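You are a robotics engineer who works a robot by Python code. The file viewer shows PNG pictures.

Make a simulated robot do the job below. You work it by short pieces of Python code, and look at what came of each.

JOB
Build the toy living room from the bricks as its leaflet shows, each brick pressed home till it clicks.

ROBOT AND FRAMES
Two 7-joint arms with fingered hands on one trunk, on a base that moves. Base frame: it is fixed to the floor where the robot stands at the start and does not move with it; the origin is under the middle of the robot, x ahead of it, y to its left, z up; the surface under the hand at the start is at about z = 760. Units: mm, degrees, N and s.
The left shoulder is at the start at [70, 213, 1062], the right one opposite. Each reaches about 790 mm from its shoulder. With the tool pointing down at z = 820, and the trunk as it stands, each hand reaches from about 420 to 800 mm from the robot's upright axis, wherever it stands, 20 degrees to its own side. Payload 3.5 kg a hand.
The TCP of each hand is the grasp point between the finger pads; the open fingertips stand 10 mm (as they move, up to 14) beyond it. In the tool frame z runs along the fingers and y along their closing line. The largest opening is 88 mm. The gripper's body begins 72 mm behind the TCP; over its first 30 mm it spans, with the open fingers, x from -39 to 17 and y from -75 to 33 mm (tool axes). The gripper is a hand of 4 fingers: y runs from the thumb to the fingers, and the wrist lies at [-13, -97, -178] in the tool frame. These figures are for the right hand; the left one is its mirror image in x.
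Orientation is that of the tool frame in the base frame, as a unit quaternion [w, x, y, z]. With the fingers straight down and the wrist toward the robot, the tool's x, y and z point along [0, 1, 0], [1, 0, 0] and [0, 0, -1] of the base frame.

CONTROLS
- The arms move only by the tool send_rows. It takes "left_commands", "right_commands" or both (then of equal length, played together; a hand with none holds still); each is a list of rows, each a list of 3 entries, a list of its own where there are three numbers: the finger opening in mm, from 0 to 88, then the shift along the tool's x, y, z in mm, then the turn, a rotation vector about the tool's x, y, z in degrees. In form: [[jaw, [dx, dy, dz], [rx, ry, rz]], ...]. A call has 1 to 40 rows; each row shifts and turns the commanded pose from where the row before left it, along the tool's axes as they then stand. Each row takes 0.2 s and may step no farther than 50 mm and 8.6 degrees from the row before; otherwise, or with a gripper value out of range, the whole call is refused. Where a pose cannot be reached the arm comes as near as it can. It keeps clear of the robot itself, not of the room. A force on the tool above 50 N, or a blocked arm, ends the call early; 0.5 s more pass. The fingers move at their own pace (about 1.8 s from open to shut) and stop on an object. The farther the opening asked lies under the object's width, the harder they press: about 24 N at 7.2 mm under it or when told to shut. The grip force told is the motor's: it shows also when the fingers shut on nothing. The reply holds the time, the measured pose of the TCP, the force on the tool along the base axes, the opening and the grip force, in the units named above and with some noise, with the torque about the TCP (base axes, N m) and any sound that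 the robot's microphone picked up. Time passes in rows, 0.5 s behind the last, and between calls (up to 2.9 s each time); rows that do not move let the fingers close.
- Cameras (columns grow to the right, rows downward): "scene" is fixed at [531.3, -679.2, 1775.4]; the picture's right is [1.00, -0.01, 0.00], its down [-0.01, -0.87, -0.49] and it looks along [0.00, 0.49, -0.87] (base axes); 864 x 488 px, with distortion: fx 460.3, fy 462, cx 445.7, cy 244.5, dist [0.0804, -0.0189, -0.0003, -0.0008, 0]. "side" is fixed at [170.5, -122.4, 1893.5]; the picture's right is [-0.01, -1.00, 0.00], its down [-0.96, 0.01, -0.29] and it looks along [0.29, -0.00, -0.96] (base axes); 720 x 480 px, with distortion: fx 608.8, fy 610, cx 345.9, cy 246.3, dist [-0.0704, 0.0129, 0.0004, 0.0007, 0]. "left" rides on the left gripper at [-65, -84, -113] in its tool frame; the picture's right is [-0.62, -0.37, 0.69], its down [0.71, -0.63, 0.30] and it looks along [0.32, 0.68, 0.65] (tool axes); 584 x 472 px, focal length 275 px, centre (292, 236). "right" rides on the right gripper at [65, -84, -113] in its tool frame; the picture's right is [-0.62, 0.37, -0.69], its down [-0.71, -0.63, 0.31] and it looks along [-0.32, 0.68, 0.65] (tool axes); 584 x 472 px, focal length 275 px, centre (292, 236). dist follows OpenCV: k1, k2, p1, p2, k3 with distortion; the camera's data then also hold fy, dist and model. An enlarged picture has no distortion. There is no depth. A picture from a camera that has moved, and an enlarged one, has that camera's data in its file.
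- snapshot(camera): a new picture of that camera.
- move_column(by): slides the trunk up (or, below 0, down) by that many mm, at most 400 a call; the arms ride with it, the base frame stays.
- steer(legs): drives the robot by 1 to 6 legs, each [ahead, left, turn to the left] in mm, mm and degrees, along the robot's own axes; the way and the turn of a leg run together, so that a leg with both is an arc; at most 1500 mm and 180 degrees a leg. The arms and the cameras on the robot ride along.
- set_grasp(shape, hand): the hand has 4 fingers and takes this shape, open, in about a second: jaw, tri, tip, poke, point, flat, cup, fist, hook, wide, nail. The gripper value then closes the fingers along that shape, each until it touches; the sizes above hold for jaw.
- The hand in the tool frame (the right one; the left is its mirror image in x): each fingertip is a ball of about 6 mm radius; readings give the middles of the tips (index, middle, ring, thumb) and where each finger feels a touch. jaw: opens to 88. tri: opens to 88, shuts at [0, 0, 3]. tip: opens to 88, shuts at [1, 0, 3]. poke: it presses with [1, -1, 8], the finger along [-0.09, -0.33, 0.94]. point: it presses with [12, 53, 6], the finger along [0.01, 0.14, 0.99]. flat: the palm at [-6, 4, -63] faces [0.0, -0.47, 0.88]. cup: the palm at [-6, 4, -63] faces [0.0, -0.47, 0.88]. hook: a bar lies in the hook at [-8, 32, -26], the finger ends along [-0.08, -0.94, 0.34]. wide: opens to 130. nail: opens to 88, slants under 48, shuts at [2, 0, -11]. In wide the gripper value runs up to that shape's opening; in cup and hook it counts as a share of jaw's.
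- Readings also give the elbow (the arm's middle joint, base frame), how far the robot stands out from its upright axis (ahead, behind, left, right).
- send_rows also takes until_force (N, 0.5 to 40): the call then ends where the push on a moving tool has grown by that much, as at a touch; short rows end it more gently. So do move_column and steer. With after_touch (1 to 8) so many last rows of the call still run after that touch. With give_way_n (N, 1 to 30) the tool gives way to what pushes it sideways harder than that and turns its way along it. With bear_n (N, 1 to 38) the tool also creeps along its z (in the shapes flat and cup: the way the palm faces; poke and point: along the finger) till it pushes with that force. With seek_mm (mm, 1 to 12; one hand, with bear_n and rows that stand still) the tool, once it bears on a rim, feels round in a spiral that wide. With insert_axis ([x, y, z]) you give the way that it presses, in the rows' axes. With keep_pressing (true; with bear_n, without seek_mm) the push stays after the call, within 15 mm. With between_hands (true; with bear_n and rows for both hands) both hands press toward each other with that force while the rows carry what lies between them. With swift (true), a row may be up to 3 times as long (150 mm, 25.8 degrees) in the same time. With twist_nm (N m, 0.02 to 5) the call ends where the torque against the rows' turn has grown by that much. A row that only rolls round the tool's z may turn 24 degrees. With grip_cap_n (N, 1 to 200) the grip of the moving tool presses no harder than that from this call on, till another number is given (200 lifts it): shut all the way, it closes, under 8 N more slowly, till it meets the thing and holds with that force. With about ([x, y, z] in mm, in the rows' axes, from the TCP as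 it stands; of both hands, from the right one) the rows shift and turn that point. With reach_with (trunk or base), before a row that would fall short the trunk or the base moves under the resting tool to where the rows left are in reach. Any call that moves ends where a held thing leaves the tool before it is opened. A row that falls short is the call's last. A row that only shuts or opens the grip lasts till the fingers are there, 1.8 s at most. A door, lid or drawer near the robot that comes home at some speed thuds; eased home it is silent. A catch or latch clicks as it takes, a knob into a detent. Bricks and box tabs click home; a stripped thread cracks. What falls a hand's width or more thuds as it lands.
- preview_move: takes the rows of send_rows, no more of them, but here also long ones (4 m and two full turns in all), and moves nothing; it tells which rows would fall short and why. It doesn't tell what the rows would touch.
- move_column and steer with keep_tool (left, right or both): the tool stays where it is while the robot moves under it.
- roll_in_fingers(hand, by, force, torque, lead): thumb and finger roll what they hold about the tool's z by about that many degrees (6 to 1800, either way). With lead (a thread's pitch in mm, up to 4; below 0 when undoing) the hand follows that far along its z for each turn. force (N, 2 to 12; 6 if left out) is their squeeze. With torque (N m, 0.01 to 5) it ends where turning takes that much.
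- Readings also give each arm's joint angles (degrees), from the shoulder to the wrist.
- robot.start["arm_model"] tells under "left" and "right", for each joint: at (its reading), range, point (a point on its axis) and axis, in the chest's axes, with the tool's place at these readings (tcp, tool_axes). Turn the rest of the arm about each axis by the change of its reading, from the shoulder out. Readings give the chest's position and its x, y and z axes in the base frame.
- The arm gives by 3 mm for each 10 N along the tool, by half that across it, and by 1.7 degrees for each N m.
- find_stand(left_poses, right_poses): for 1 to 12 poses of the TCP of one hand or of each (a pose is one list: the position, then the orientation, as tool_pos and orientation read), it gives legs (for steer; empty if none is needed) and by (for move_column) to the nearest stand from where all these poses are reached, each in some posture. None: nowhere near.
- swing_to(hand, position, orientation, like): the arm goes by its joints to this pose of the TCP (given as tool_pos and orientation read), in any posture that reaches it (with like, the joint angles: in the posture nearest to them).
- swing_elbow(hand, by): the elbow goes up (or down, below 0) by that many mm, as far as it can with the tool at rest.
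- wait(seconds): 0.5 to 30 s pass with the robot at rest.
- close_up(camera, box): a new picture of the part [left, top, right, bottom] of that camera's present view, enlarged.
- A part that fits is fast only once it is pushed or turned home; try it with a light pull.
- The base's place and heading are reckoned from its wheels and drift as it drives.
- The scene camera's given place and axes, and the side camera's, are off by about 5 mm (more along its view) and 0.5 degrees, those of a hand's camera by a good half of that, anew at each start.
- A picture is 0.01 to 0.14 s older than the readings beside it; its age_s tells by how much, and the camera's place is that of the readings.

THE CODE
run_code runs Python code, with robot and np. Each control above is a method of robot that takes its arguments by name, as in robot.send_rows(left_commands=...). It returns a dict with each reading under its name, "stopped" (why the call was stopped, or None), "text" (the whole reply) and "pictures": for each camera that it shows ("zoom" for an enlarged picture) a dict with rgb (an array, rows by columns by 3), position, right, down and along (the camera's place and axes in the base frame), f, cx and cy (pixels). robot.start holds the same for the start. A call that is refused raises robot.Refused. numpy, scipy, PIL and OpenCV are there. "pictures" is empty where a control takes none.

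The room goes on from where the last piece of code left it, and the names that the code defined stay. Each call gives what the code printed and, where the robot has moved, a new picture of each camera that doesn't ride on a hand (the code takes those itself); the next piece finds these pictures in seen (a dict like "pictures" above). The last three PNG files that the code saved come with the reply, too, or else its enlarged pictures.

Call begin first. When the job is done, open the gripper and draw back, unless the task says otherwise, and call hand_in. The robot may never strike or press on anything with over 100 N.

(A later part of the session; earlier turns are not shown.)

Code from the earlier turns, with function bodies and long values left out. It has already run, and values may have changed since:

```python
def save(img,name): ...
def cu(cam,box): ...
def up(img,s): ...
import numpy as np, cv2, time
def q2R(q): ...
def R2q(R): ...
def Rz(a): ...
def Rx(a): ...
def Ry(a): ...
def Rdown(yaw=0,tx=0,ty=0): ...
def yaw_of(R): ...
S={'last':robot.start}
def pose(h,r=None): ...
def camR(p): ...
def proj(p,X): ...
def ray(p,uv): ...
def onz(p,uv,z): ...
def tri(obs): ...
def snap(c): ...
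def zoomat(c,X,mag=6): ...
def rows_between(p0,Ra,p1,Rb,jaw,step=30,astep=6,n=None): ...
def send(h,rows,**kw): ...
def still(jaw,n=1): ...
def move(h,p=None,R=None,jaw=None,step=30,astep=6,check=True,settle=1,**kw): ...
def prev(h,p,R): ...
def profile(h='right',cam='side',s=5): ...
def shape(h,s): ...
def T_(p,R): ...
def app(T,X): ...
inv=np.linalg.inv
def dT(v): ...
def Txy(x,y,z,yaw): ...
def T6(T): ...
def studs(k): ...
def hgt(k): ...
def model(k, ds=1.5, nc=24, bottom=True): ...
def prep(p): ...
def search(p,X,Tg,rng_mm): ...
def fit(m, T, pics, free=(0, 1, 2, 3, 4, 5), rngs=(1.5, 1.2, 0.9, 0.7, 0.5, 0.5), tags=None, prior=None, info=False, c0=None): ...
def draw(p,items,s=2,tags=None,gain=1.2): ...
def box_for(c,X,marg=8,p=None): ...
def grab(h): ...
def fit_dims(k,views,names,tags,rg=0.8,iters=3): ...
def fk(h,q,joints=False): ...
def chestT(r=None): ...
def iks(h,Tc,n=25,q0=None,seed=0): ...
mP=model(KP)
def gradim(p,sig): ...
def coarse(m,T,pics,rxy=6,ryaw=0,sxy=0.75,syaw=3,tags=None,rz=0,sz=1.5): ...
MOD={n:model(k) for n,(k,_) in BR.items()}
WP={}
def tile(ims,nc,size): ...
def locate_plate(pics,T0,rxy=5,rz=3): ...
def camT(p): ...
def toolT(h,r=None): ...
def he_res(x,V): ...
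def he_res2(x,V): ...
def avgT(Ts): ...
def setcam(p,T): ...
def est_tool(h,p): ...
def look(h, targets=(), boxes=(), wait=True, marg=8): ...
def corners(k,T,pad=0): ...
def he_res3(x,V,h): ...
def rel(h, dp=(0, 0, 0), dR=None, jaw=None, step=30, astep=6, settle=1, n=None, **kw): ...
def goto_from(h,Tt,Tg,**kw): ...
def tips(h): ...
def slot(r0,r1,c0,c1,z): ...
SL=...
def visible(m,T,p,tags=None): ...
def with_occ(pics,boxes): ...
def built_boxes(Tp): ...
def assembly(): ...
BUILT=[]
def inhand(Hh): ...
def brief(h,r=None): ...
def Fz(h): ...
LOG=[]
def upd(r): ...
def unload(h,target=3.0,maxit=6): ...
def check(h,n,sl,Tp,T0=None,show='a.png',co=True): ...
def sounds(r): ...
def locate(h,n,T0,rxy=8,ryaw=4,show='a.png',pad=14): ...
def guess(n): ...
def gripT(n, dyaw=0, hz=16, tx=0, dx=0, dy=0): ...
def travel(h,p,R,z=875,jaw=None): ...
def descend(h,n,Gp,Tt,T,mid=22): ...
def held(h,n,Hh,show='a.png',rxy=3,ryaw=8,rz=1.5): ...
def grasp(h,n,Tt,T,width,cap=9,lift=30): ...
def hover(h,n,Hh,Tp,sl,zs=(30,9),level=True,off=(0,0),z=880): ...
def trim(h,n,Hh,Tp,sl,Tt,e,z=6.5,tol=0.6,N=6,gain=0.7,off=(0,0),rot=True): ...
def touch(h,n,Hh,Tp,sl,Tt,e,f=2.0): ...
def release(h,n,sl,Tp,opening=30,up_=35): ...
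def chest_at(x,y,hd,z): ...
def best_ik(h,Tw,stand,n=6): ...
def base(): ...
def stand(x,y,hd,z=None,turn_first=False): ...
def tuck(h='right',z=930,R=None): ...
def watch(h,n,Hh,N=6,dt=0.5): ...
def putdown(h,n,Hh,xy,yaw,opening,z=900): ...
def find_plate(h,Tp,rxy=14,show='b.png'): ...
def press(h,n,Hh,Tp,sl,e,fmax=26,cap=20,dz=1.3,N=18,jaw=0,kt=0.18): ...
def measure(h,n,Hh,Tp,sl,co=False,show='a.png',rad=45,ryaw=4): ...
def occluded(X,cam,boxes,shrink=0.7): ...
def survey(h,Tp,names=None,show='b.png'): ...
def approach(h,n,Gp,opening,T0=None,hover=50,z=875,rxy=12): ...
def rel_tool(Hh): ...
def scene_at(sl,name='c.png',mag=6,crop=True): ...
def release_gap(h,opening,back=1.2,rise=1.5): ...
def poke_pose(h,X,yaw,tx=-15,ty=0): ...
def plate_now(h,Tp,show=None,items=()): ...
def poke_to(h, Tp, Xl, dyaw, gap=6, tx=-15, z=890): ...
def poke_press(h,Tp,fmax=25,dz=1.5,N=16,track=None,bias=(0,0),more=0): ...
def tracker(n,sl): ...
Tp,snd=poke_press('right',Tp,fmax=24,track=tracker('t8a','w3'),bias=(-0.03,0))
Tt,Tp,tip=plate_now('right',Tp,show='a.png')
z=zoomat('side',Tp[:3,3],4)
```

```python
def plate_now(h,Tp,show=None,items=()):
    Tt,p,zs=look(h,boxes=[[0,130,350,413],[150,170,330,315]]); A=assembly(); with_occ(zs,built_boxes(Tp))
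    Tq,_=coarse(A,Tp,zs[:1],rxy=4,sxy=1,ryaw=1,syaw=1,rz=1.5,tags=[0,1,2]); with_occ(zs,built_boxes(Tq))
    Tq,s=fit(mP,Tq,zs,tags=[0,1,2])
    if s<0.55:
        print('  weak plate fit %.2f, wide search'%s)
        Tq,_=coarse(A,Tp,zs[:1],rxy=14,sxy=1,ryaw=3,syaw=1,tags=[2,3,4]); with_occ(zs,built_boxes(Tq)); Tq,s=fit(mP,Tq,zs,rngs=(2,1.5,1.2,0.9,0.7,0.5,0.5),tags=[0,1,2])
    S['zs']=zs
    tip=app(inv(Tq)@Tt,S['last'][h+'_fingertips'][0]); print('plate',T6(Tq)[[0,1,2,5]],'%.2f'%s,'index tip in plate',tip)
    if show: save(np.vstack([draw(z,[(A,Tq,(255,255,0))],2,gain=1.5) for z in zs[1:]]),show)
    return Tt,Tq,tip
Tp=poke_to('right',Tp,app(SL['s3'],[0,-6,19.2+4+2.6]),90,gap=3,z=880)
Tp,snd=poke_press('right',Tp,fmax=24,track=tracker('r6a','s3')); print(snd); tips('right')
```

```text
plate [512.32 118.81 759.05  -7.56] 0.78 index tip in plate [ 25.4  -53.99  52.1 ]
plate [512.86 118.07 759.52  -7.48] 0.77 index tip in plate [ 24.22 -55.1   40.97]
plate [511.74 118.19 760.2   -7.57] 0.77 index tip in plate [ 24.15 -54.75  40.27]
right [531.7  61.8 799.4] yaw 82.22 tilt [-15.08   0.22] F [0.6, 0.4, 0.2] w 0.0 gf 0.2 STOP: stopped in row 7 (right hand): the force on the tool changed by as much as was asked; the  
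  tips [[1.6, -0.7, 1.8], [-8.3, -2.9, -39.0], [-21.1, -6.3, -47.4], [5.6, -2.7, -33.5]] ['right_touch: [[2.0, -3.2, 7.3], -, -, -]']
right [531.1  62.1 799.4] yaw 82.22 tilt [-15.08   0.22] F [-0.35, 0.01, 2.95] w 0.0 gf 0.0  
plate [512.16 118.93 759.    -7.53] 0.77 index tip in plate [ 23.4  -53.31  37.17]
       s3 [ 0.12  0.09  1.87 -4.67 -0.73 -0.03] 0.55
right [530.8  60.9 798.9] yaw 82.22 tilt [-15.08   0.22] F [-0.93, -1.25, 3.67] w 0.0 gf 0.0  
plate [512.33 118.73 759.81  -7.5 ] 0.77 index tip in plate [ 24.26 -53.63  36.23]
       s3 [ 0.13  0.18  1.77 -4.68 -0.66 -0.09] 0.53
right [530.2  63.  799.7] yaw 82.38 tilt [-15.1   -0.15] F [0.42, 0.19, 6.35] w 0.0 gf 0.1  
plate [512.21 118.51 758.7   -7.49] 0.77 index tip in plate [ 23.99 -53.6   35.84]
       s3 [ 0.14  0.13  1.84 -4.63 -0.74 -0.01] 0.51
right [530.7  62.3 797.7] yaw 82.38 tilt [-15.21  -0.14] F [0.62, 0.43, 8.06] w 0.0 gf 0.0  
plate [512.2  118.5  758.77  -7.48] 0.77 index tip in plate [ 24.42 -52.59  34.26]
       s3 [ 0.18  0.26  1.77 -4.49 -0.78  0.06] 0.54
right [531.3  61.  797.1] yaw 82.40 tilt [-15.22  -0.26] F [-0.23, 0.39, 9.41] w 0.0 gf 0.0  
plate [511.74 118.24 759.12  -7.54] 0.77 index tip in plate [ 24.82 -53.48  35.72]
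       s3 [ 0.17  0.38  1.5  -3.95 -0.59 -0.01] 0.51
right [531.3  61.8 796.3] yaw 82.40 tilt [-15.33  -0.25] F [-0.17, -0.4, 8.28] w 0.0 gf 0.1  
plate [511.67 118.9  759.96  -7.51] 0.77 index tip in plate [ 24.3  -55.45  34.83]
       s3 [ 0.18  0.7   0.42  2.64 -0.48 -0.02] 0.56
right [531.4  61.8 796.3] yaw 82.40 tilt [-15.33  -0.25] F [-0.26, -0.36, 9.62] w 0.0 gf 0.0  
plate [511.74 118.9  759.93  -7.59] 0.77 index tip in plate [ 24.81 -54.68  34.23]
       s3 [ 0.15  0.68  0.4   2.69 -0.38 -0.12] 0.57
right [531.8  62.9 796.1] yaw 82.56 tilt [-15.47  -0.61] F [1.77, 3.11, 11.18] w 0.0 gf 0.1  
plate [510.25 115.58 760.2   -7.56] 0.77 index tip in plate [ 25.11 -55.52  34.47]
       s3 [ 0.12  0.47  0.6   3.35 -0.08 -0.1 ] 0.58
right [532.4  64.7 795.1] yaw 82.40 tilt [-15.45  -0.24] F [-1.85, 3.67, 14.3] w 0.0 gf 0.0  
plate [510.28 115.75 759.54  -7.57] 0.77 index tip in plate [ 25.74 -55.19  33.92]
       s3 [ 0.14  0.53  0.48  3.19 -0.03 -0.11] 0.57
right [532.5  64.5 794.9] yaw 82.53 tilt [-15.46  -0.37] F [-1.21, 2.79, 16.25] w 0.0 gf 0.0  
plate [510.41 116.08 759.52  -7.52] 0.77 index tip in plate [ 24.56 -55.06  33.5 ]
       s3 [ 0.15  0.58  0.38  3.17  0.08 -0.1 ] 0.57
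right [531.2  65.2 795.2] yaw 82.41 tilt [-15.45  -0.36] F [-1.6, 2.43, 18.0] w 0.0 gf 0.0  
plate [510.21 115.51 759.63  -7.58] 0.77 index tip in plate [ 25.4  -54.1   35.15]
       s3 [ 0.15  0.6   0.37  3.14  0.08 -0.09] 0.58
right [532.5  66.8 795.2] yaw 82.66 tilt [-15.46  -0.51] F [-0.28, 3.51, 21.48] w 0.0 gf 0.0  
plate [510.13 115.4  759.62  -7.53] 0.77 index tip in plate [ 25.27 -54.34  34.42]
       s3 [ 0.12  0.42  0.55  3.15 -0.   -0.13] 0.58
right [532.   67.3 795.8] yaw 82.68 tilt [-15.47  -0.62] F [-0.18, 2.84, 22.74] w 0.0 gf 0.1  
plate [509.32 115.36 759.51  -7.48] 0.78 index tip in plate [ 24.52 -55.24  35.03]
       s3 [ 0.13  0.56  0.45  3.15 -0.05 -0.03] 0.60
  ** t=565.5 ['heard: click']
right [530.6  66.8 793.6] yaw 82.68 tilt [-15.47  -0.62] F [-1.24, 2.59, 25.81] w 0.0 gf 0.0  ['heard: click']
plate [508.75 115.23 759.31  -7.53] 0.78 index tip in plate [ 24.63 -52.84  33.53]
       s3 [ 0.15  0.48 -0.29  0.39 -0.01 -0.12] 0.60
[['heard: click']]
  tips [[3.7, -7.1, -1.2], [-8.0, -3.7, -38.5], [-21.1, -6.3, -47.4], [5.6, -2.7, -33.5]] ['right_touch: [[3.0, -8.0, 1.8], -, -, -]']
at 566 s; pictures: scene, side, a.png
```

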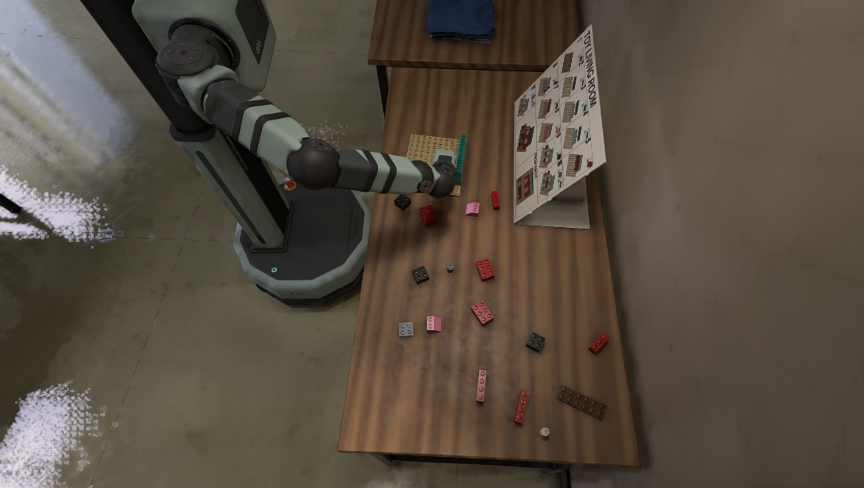

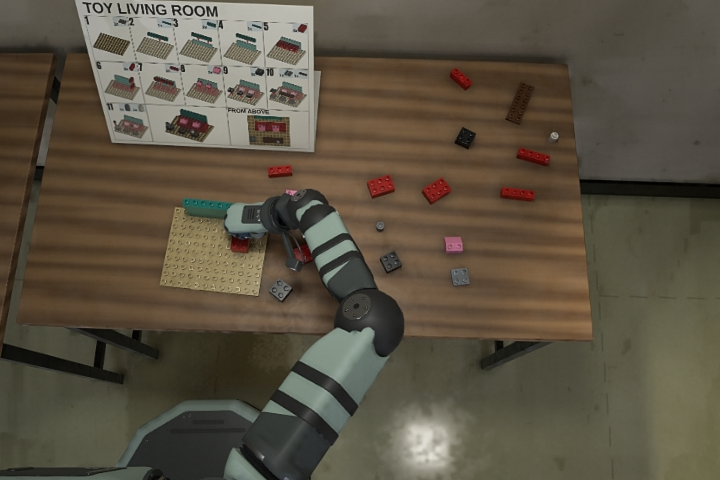

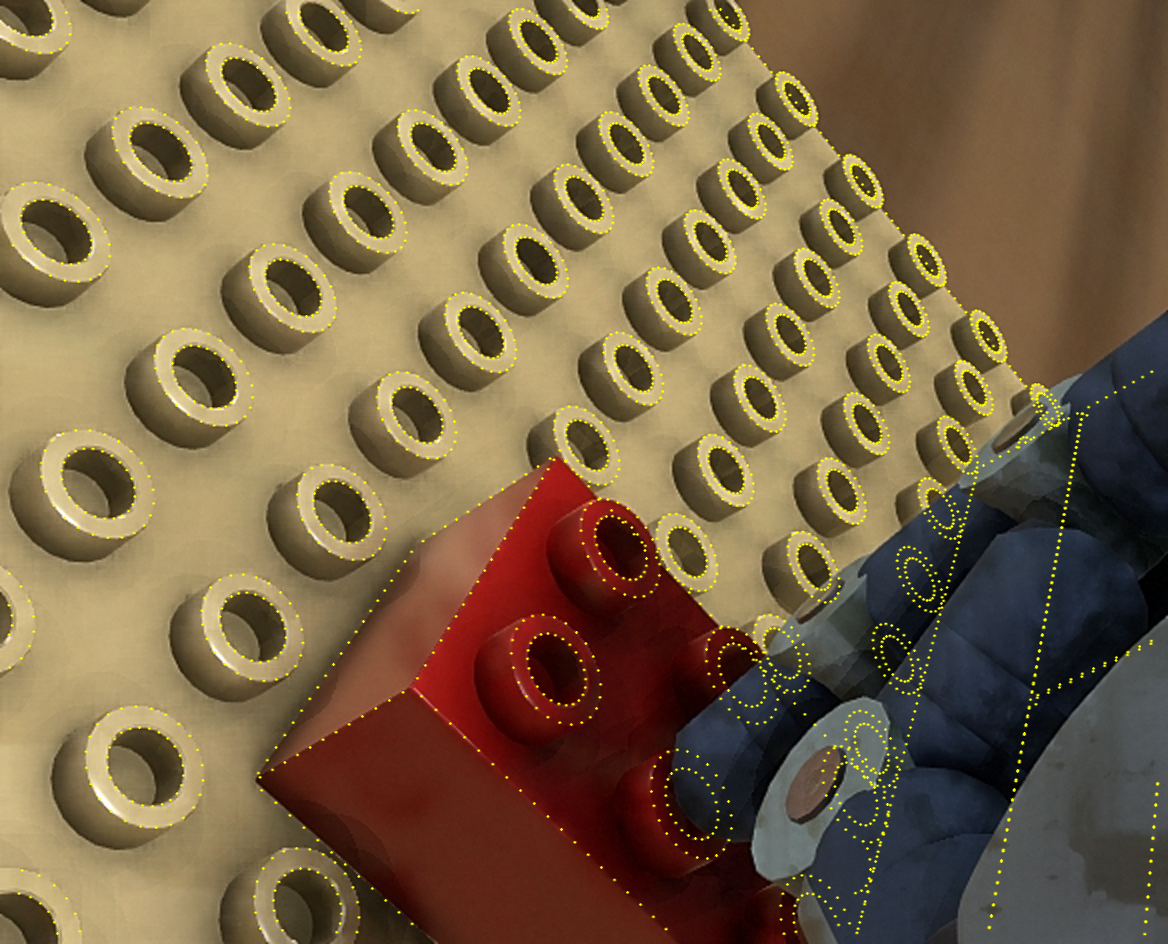

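```python
rel('right',[0,0,50],step=25); brief('right'); tips('right')
Tt,Tp,tip=plate_now('right',Tp,show='a.png'); tracker('r6a','s3')(Tp)
print(LOG)
np.set_printoptions(precision=0)
OFF=np.array([-1,-8.])
for st in [(0,230,0,1140),(20,100,10,1140),(20,0,20,1140)]:
  for nm in ['r6b','r6c','r6d']:
    for dy in (0,180):
        Tw=guess(nm)@gripT(nm,dy,16,tx=-8); o=best_ik('right',Tw,st,4); print(st,nm,round(yaw_of(Tw[:3,:3])),None if o is None else (round(o[0]),o[1]))
np.set_printoptions(precision=2)
```

```text
right [528.3  63.1 828.5] yaw 82.13 tilt [-15.09   0.  ] F [-0.4, -0.5, 0.5] w 0.0 gf 0.0  
  tips [[1.9, 1.2, 2.8], [-7.6, -3.2, -39.1], [-21.1, -6.3, -47.4], [5.6, -2.7, -33.5]] []
plate [509.78 115.57 759.76  -7.63] 0.80 index tip in plate [ 25.18 -48.86  65.65]
       s3 [ 0.14  0.42 -0.39  0.22  0.02 -0.05] 0.82
[(182.4, ['heard: click']), (237.1, ['heard: click']), (341.3, ['heard: click']), (408.8, ['heard: click']), (491.3, ['heard: pop']), (526.4, ['heard: click']), (565.5, ['heard: click'])]
(0, 230, 0, 1140) r6b -68 (12, array([101.,   8.,  31.,  92.,  72.,  13.,  62.]))
(0, 230, 0, 1140) r6b 112 (24, array([ 77.,  31.,  26.,  30., -60., -81., -84.]))
(0, 230, 0, 1140) r6c -72 (27, array([ 85.,   4., -10.,  35.,  36., -28.,  47.]))
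(0, 230, 0, 1140) r6c 108 None
(0, 230, 0, 1140) r6d -58 (31, array([ 85.,  24.,   5.,  33.,  26., -11.,  18.]))
(0, 230, 0, 1140) r6d 122 None
(20, 100, 10, 1140) r6b -68 (3, array([99.,  1., 37., 96., 81.,  3., 81.]))
(20, 100, 10, 1140) r6b 112 (3, array([ 95.,  12., -29.,  68., -81., -26., -80.]))
(20, 100, 10, 1140) r6c -72 (14, array([92., 19., 35., 59., 70.,  8., 38.]))
(20, 100, 10, 1140) r6c 108 None
(20, 100, 10, 1140) r6d -58 (48, array([104.,  25.,   2.,  77.,  36.,  10.,  36.]))
(20, 100, 10, 1140) r6d 122 None
(20, 0, 20, 1140) r6b -68 (5, array([107., -18.,  18.,  97.,  58., -20.,  96.]))
(20, 0, 20, 1140) r6b 112 (15, array([102.,  12., -24.,  85., -69., -20., -87.]))
(20, 0, 20, 1140) r6c -72 (11, array([96., 18., 29., 69., 73.,  1., 54.]))
(20, 0, 20, 1140) r6c 108 (29, array([  78.,   44.,   41.,   31.,  -10.,  -81., -119.]))
(20, 0, 20, 1140) r6d -58 (10, array([90., 54., 57., 84., 74., 39., 24.]))
(20, 0, 20, 1140) r6d 122 None
at 568 s; pictures: scene, side, a.png
```

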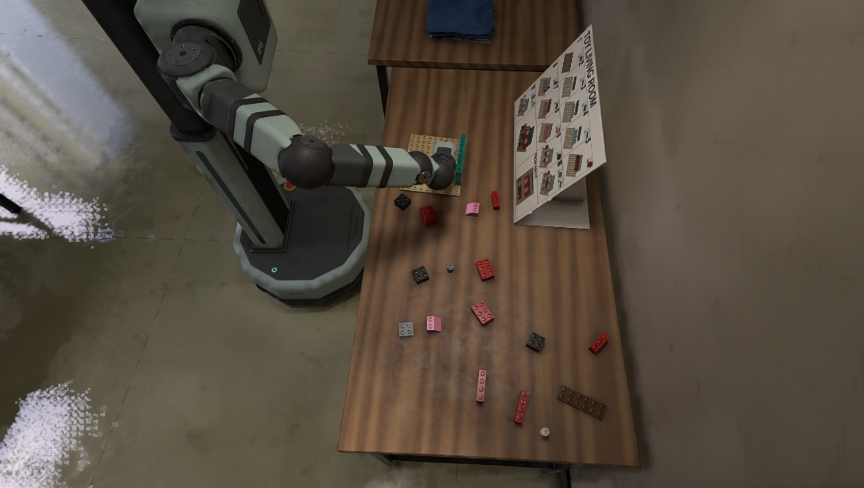

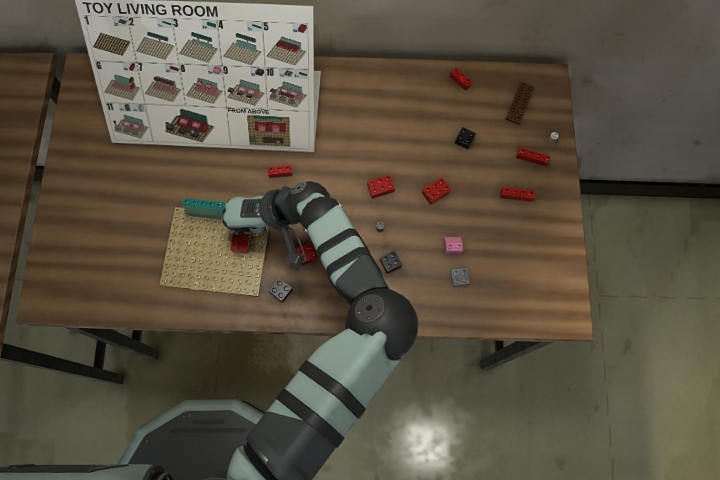

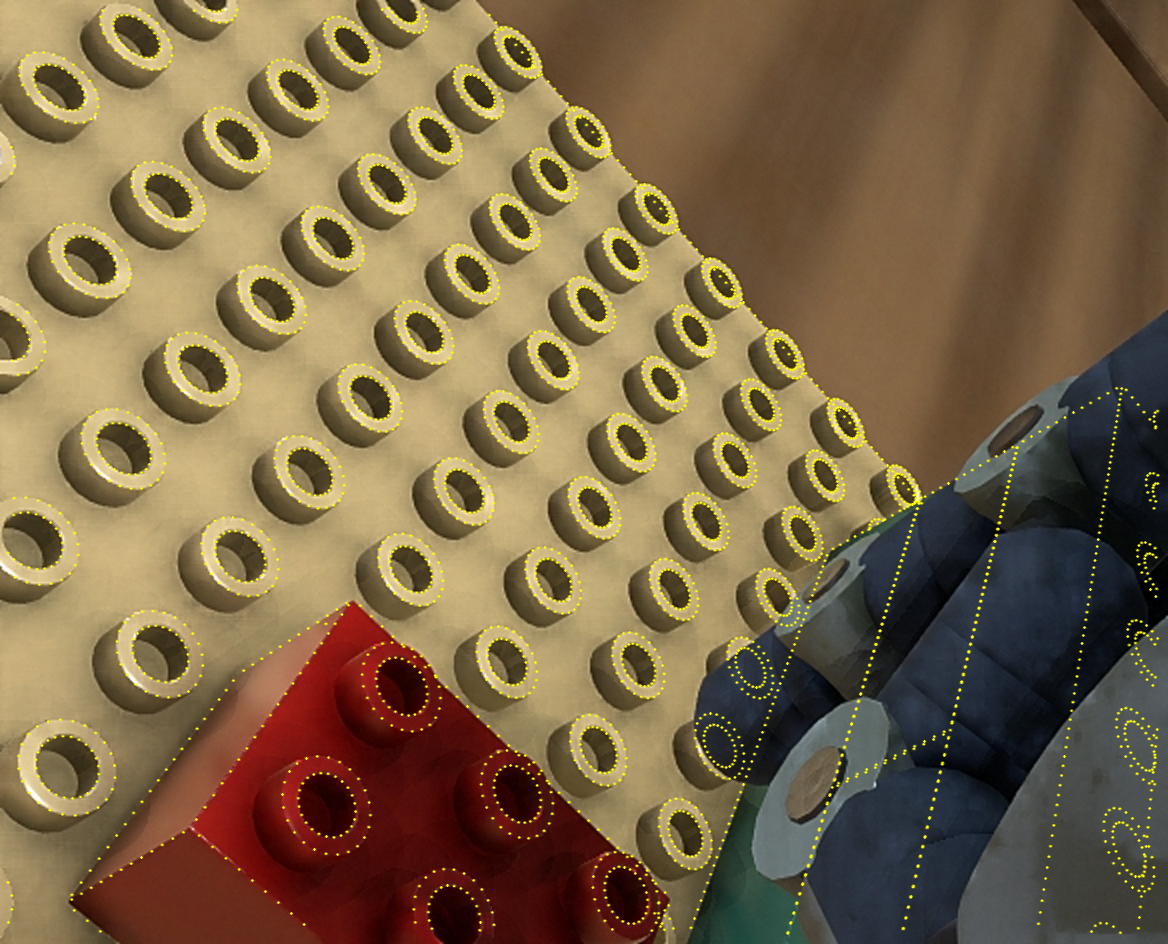

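```python
rel('right',[-10,0,40]); shape('right','tip'); send('right',still(60,5))
n='r6b'; Gp=gripT(n,0,16.1,tx=-8.5,dy=-0.6)
Tt,T=approach('right',n,Gp,60,z=885,rxy=8); OFF=T[:2,3]-WP[n][:2,3]
Tt,T=descend('right',n,Gp,Tt,T); tips('right')
def wlog(h,jaw,N):
    out=[]
    for i in range(N):
        r=send(h,still(jaw,1)); t=r[h+'_fingertips']; out.append((r['time_s'],r[h+'_grip_width'],t[0][1],t[3][1],r[h+'_grasp_force']))
    print(jaw,out)
send('right',still(36,8),grip_cap_n=8); brief('right')
wlog('right',49,5)
send('right',still(36,8),grip_cap_n=8); brief('right')
wlog('right',51,5)
Tt,T,s=locate('right',n,T,rxy=4,ryaw=4)
```

```text
r6b at [494.74 -53.97 759.08   0.     0.   -68.9 ] scores 0.53 0.84
offset from survey [-0.71 -9.53] joints [111.8, 5.0, 26.4, 100.8, 69.0, 6.5, 65.8]
r6b at [495.46 -53.85 759.46   0.     0.   -68.85] scores 0.48 0.79
right [495.9 -53.  776.1] yaw -68.96 tilt [-8.75  0.01] F [0.5, 0.4, 0.3] w 61.7 gf 0.0  
r6b at [495.05 -54.01 759.53   0.     0.   -68.92] scores 0.38 0.70
grip error (brick frame) [-0.16  0.85 -0.17]
  tips [[0.6, 35.8, 4.4], [-7.4, -4.4, -39.4], [-21.1, -6.3, -47.4], [0.3, -36.9, 2.5]] []
right [495.6 -52.8 776.2] yaw -68.96 tilt [-8.75  0.01] F [0.06, 0.1, 0.24] w 42.2 gf 8.3  
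49 [(585.8, 49.6, 30.3, -32.7, 0.1), (586.3, 49.5, 30.3, -32.7, 0.1), (586.6, 49.5, 30.3, -32.7, 0.1), (586.9, 49.5, 30.3, -32.7, 0.1), (587.2, 49.5, 30.3, -32.7, 0.0)]
right [495.6 -52.7 776. ] yaw -68.96 tilt [-8.75  0.01] F [0.03, 0.05, 0.06] w 42.2 gf 7.7  
51 [(590.7, 51.6, 30.2, -33.8, 0.0), (591.1, 51.6, 30.2, -33.8, 0.0), (591.4, 51.6, 30.2, -33.8, 0.1), (591.7, 51.6, 30.2, -33.8, 0.1), (592.0, 51.6, 30.2, -33.8, 0.1)]
r6b at [494.76 -53.52 759.42   0.     0.   -68.77] scores 0.39 0.70
at 593 s; pictures: scene, side, a.png
```

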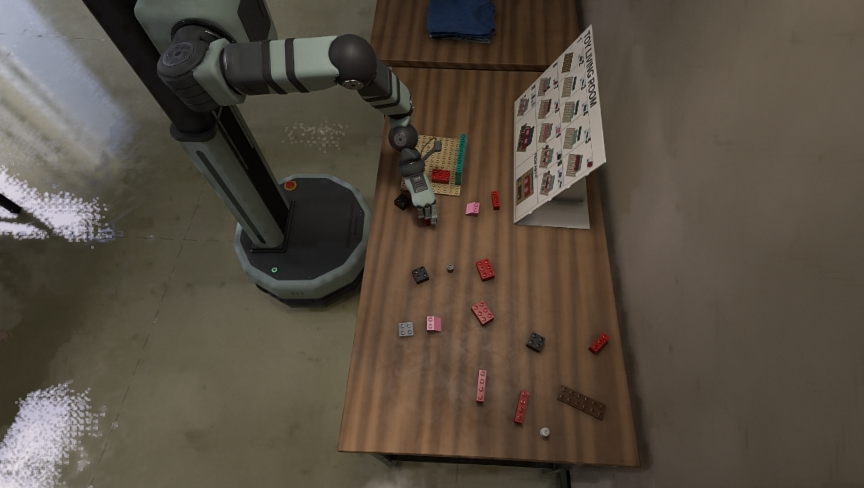

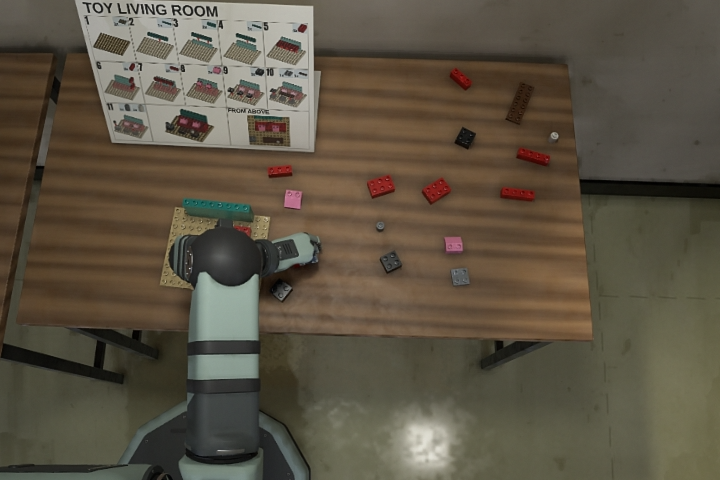

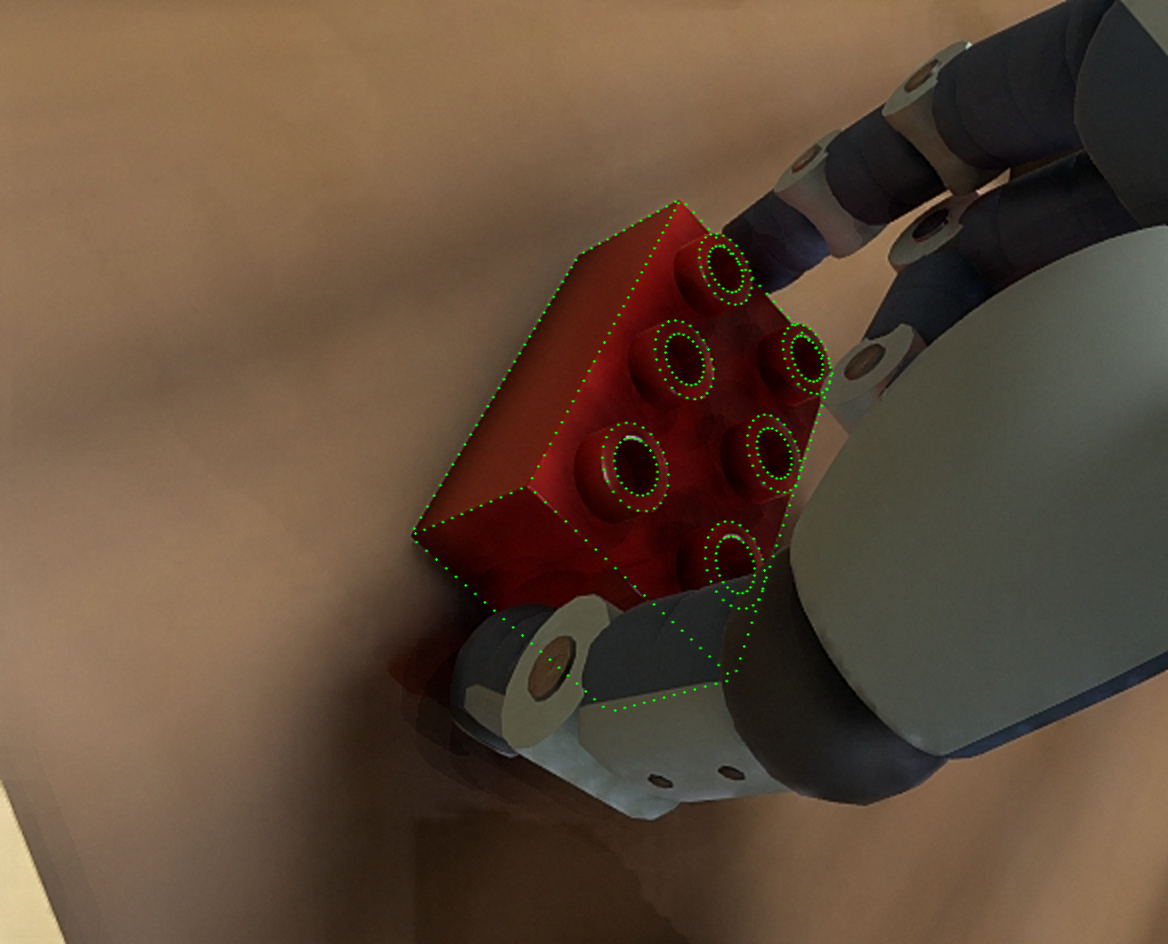

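```python
Hh=grasp('right',n,Tt,T,48,cap=8); rel_tool(Hh)
sl='s2'
Tt,Hh,Tp,e=hover('right',n,Hh,Tp,sl,zs=(55,28,10),off=(-5,4.5),z=890); rel_tool(Hh)
Tt,Hh,Tp,e=trim('right',n,Hh,Tp,sl,Tt,e,gain=0.6,N=9,z=7,off=(-0.2,0.4)); scene_at(sl)
```

```text
right [495.6 -52.7 776.2] yaw -68.96 tilt [-8.75  0.01] F [0.09, 0.0, 0.1] w 42.0 gf 7.9  
  tips [[0.2, 26.1, 3.8], [-7.3, -2.8, -49.3], [-20.4, -5.2, -54.3], [0.5, -28.2, 2.7]] ['right_touch: [[-0.6, 23.7, 3.1], -, -, [-0.3, -23.4, 2.5]]']
held [495.11 -53.97 759.68  -0.05  -0.39 -68.56] score 0.69 tool in brick [-0.44  0.73 15.77]
right [494.8 -52.6 805.7] yaw -68.85 tilt [-8.75 -0.  ] F [-0.6, 0.7, -0.1] w 42.2 gf 7.5  
held [494.39 -53.36 789.33   0.1   -0.48 -68.65] score 0.71 tool in brick [-0.5   0.75 15.81]
tool in brick [-0.5   0.75 15.81] lean [-8.23 -0.13  0.35]
brick in slot [-6.5   4.89 53.69 -0.55 -0.34  0.51] scores 0.76 0.73 plate [509.44 116.17 759.21  -7.51]
right [527.9 101.5 809.7] yaw -8.56 tilt [-8.27  0.29] F [0.1, 0.5, 0.9] w 41.8 gf 8.8  
brick in slot [-3.82  4.93 28.05  0.8  -0.46 -1.21] scores 0.75 0.67 plate [509.87 115.5  758.91  -7.57]
right [526.5 102.4 792.3] yaw -7.61 tilt [-7.67 -0.47] F [0.2, -0.1, -0.5] w 41.5 gf 8.0  
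brick in slot [-5.74  4.39 10.73 -0.21 -0.02 -0.26] scores 0.70 0.65 plate [510.23 114.9  758.83  -7.54]
tool in brick [ 0.44  0.57 15.61] lean [-7.6  -0.12 -0.24]
brick in slot [-3.49  1.95  8.32 -0.5  -0.43  0.22] scores 0.72 0.65 plate [509.8  116.42 759.9   -7.6 ]
brick in slot [-1.45  0.9   6.99 -0.49 -0.44  0.22] scores 0.68 0.65 plate [508.83 115.02 760.06  -7.59]
brick in slot [-0.35  0.8   7.39 -0.46 -0.51  0.25] scores 0.69 0.65 plate [510.03 115.43 759.75  -7.56]
at 611 s; pictures: scene, side, a.png, c.png
```

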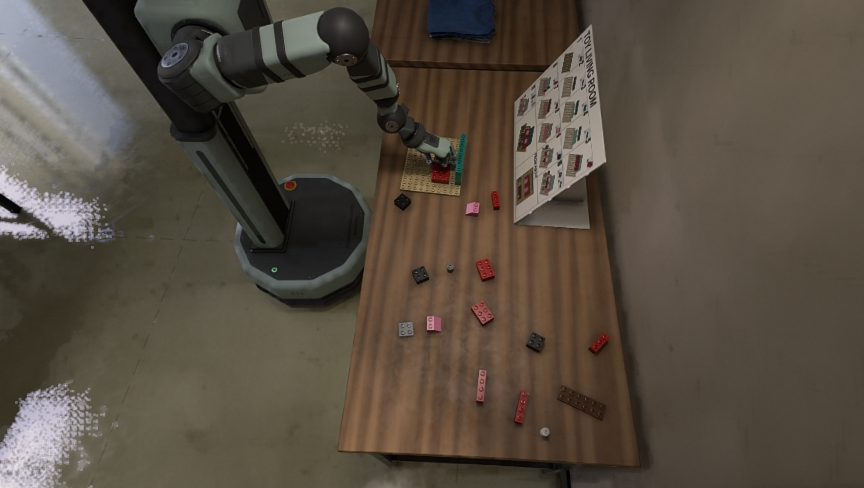

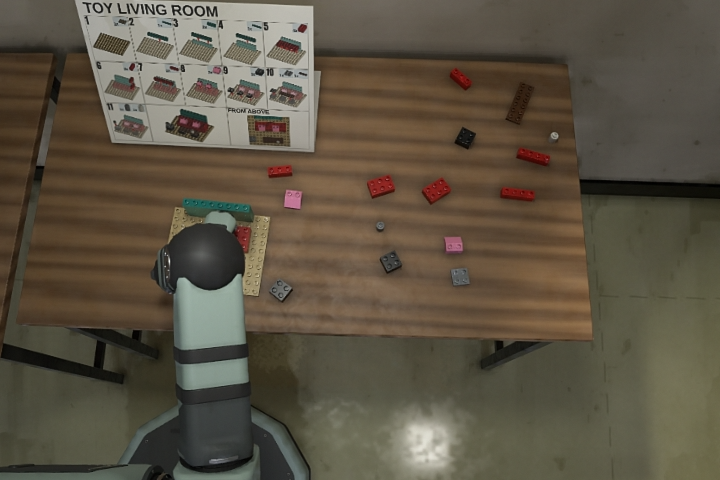

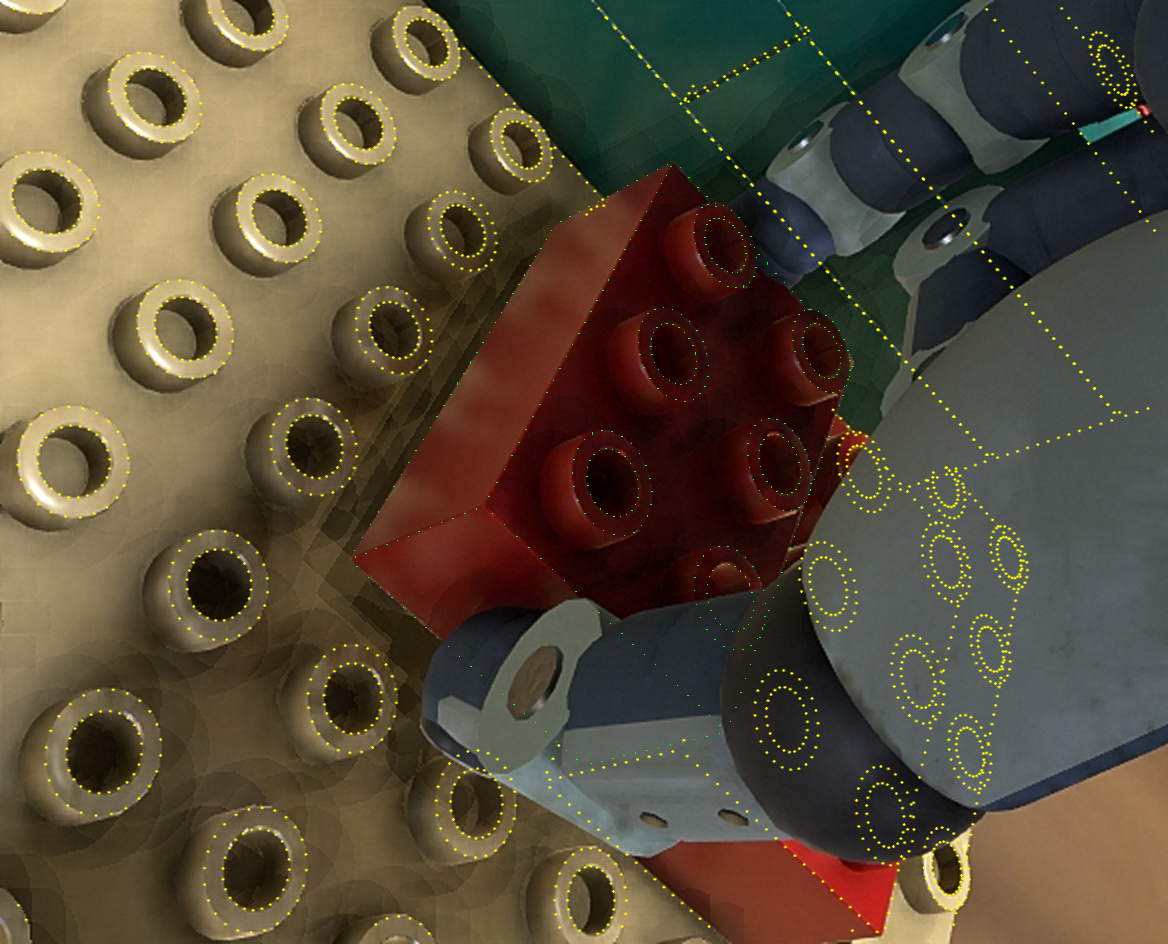

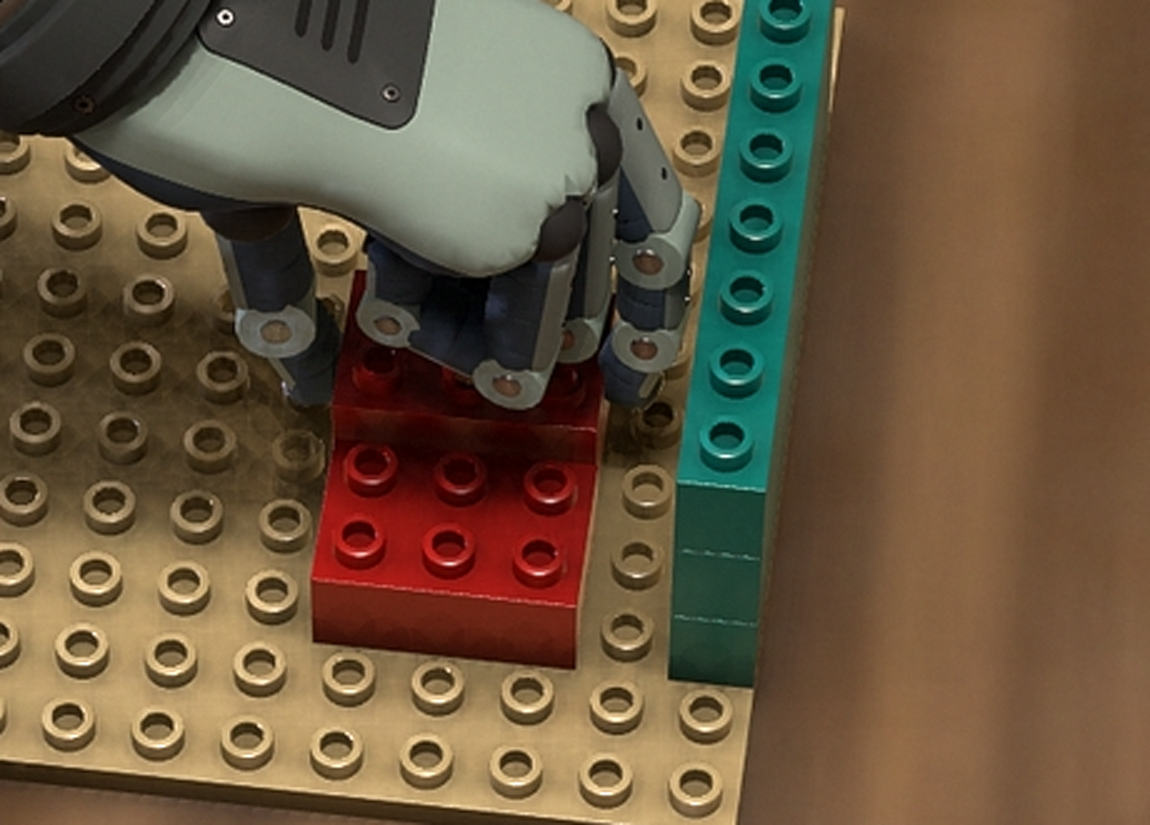

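```python
rel('right',Tp[:3,:3]@np.array([0.2,-0.6,-0.5]),settle=1)
Tt,T,Tp,e=measure('right',n,Hh,Tp,sl,co=True); Hh=inv(Tt)@T
Tt,Hh,Tp,e=touch('right',n,Hh,Tp,sl,Tt,e); tips('right')
if np.abs(e[:2]).max()<0.8:
    Tt,Hh,Tp,e,ok=press('right',n,Hh,Tp,sl,e,fmax=4.0,cap=8,dz=1.0,N=4,jaw=36); rel_tool(Hh)
```

```text
brick in slot [-0.39 -0.32  6.85 -0.47 -0.42  0.17] scores 0.70 0.65 plate [510.78 115.21 759.83  -7.59]
right [532.4  98.  785.7] yaw -7.62 tilt [-7.66 -0.3 ] F [0.0, -0.4, -0.3] w 42.0 gf 7.4 STOP: stopped in row 10 (right hand): the force on the tool changed by as much as was asked; the 
brick in slot [ 0.14 -0.09  3.46 -0.67 -0.46 -0.  ] scores 0.69 0.65 plate [509.91 115.63 759.37  -7.6 ]
  tips [[0.0, 25.7, 2.6], [-7.3, -2.8, -49.3], [-21.4, -3.9, -56.3], [-0.4, -30.5, 2.8]] ['right_touch: [[0.0, 22.6, 3.0], -, -, [0.0, -24.6, 3.1]]']
right [533.4  98.  785.4] yaw -7.62 tilt [-7.82 -0.29] F [-0.05, 0.0, 3.0] w 42.0 gf 8.0  
brick in slot [ 0.11 -0.07  3.42 -0.33 -0.39 -0.05] scores 0.69 0.65 plate [510.54 115.97 759.87  -7.63]
right [533.4  98.  785.3] yaw -7.62 tilt [-7.82 -0.29] F [-0.49, 0.24, 3.59] w 42.0 gf 7.4  
brick in slot [ 0.11 -0.08  3.38 -0.26 -0.34 -0.02] scores 0.70 0.65 plate [510.51 115.94 759.89  -7.63]
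right [533.2  97.9 784.9] yaw -7.71 tilt [-7.83 -0.29] F [-0.27, 0.43, 5.06] w 42.0 gf 7.8  
brick in slot [ 0.07 -0.06  3.36 -0.21 -0.44 -0.02] scores 0.69 0.65 plate [510.07 115.3  759.5   -7.64]
tool in brick [ 0.59  0.76 14.82] lean [-7.3  -0.11  0.02]
at 619 s; pictures: scene, side, a.png
```

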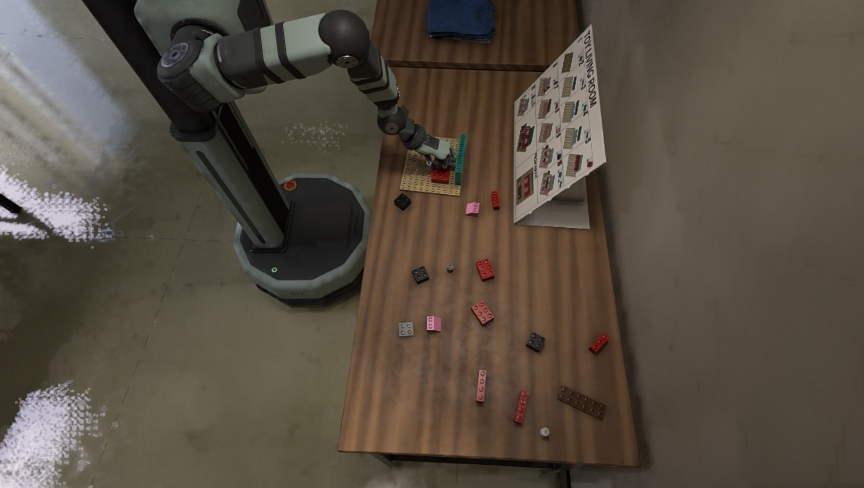

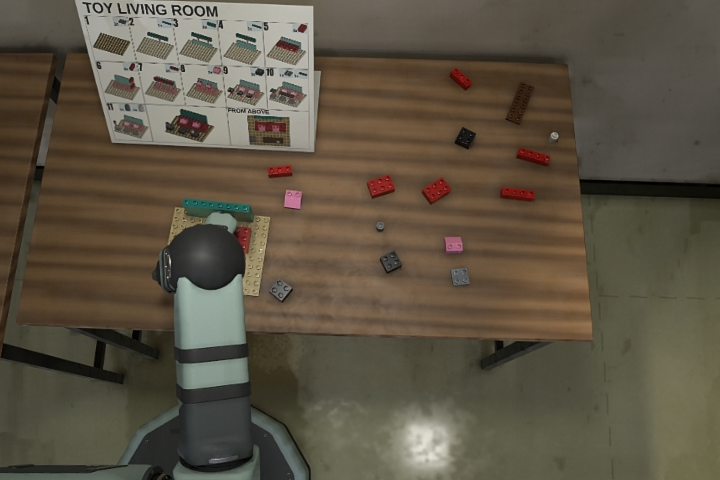

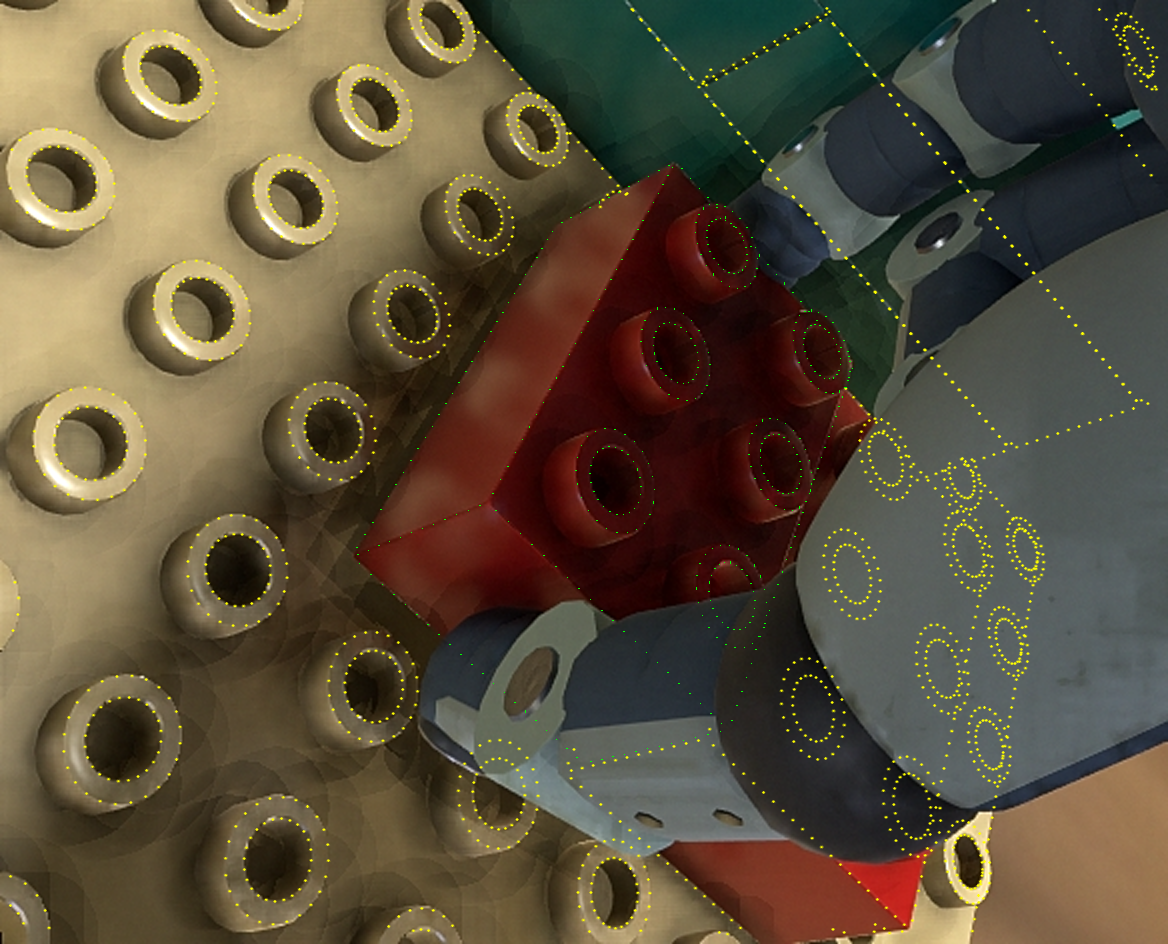

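```python
def prow(h,jaw,dl):
    p0,Ra=pose(h); d=Ra.T@(Tp[:3,:3]@np.array(dl,float)); return [float(jaw),[float(v) for v in d],[0,0,0]]
def release_gap(h,hold,opening,back,up0=None,side=(1,0)):
    F=Fz(h); up0=max(0,(F[2]-0.5)*0.38) if up0 is None else up0; sx,sy=side
    rows=[prow(h,hold,[0,0,up0])]+still(hold,1)+[prow(h,opening,[-sx*back,-sy*back,0.3])]+still(opening,2)
    send(h,rows); brief(h); tips(h)
    send(h,[prow(h,opening,[0,0,2.5])]*3+[prow(h,opening,[-sx*0.3,-sy*0.3,4])]*2+[prow(h,opening,[-sx*1.5,-sy*1.5,8])]*4); brief(h); tips(h)
release_gap('right',36,48.5,1.2)
Tt,T,Tp,e=check('right',n,sl,Tp,T0=Tp@SL[sl]@T_([0,0,3.5],np.eye(3))); scene_at(sl)
```

```text
right [530.8  98.8 783.8] yaw -7.45 tilt [-7.58 -0.4 ] F [0.48, -0.23, 0.96] w 49.1 gf 0.0  
  tips [[-0.4, 30.0, 2.1], [-7.3, -2.8, -49.3], [-21.4, -3.9, -56.3], [-0.5, -33.3, 3.0]] []
right [524.1  98.3 830.6] yaw -7.62 tilt [-7.66 -0.3 ] F [0.4, -0.5, 0.0] w 48.5 gf 0.1  
  tips [[-0.4, 30.0, 2.1], [-7.5, -2.5, -39.8], [-20.8, -5.9, -46.7], [-0.6, -30.8, 3.3]] []
brick in slot [ 0.11 -0.08  3.23 -0.07 -0.45 -0.04] scores 0.77 0.70 plate [509.59 115.95 758.46  -7.55]
at 624 s; pictures: scene, side, a.png, c.png
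```

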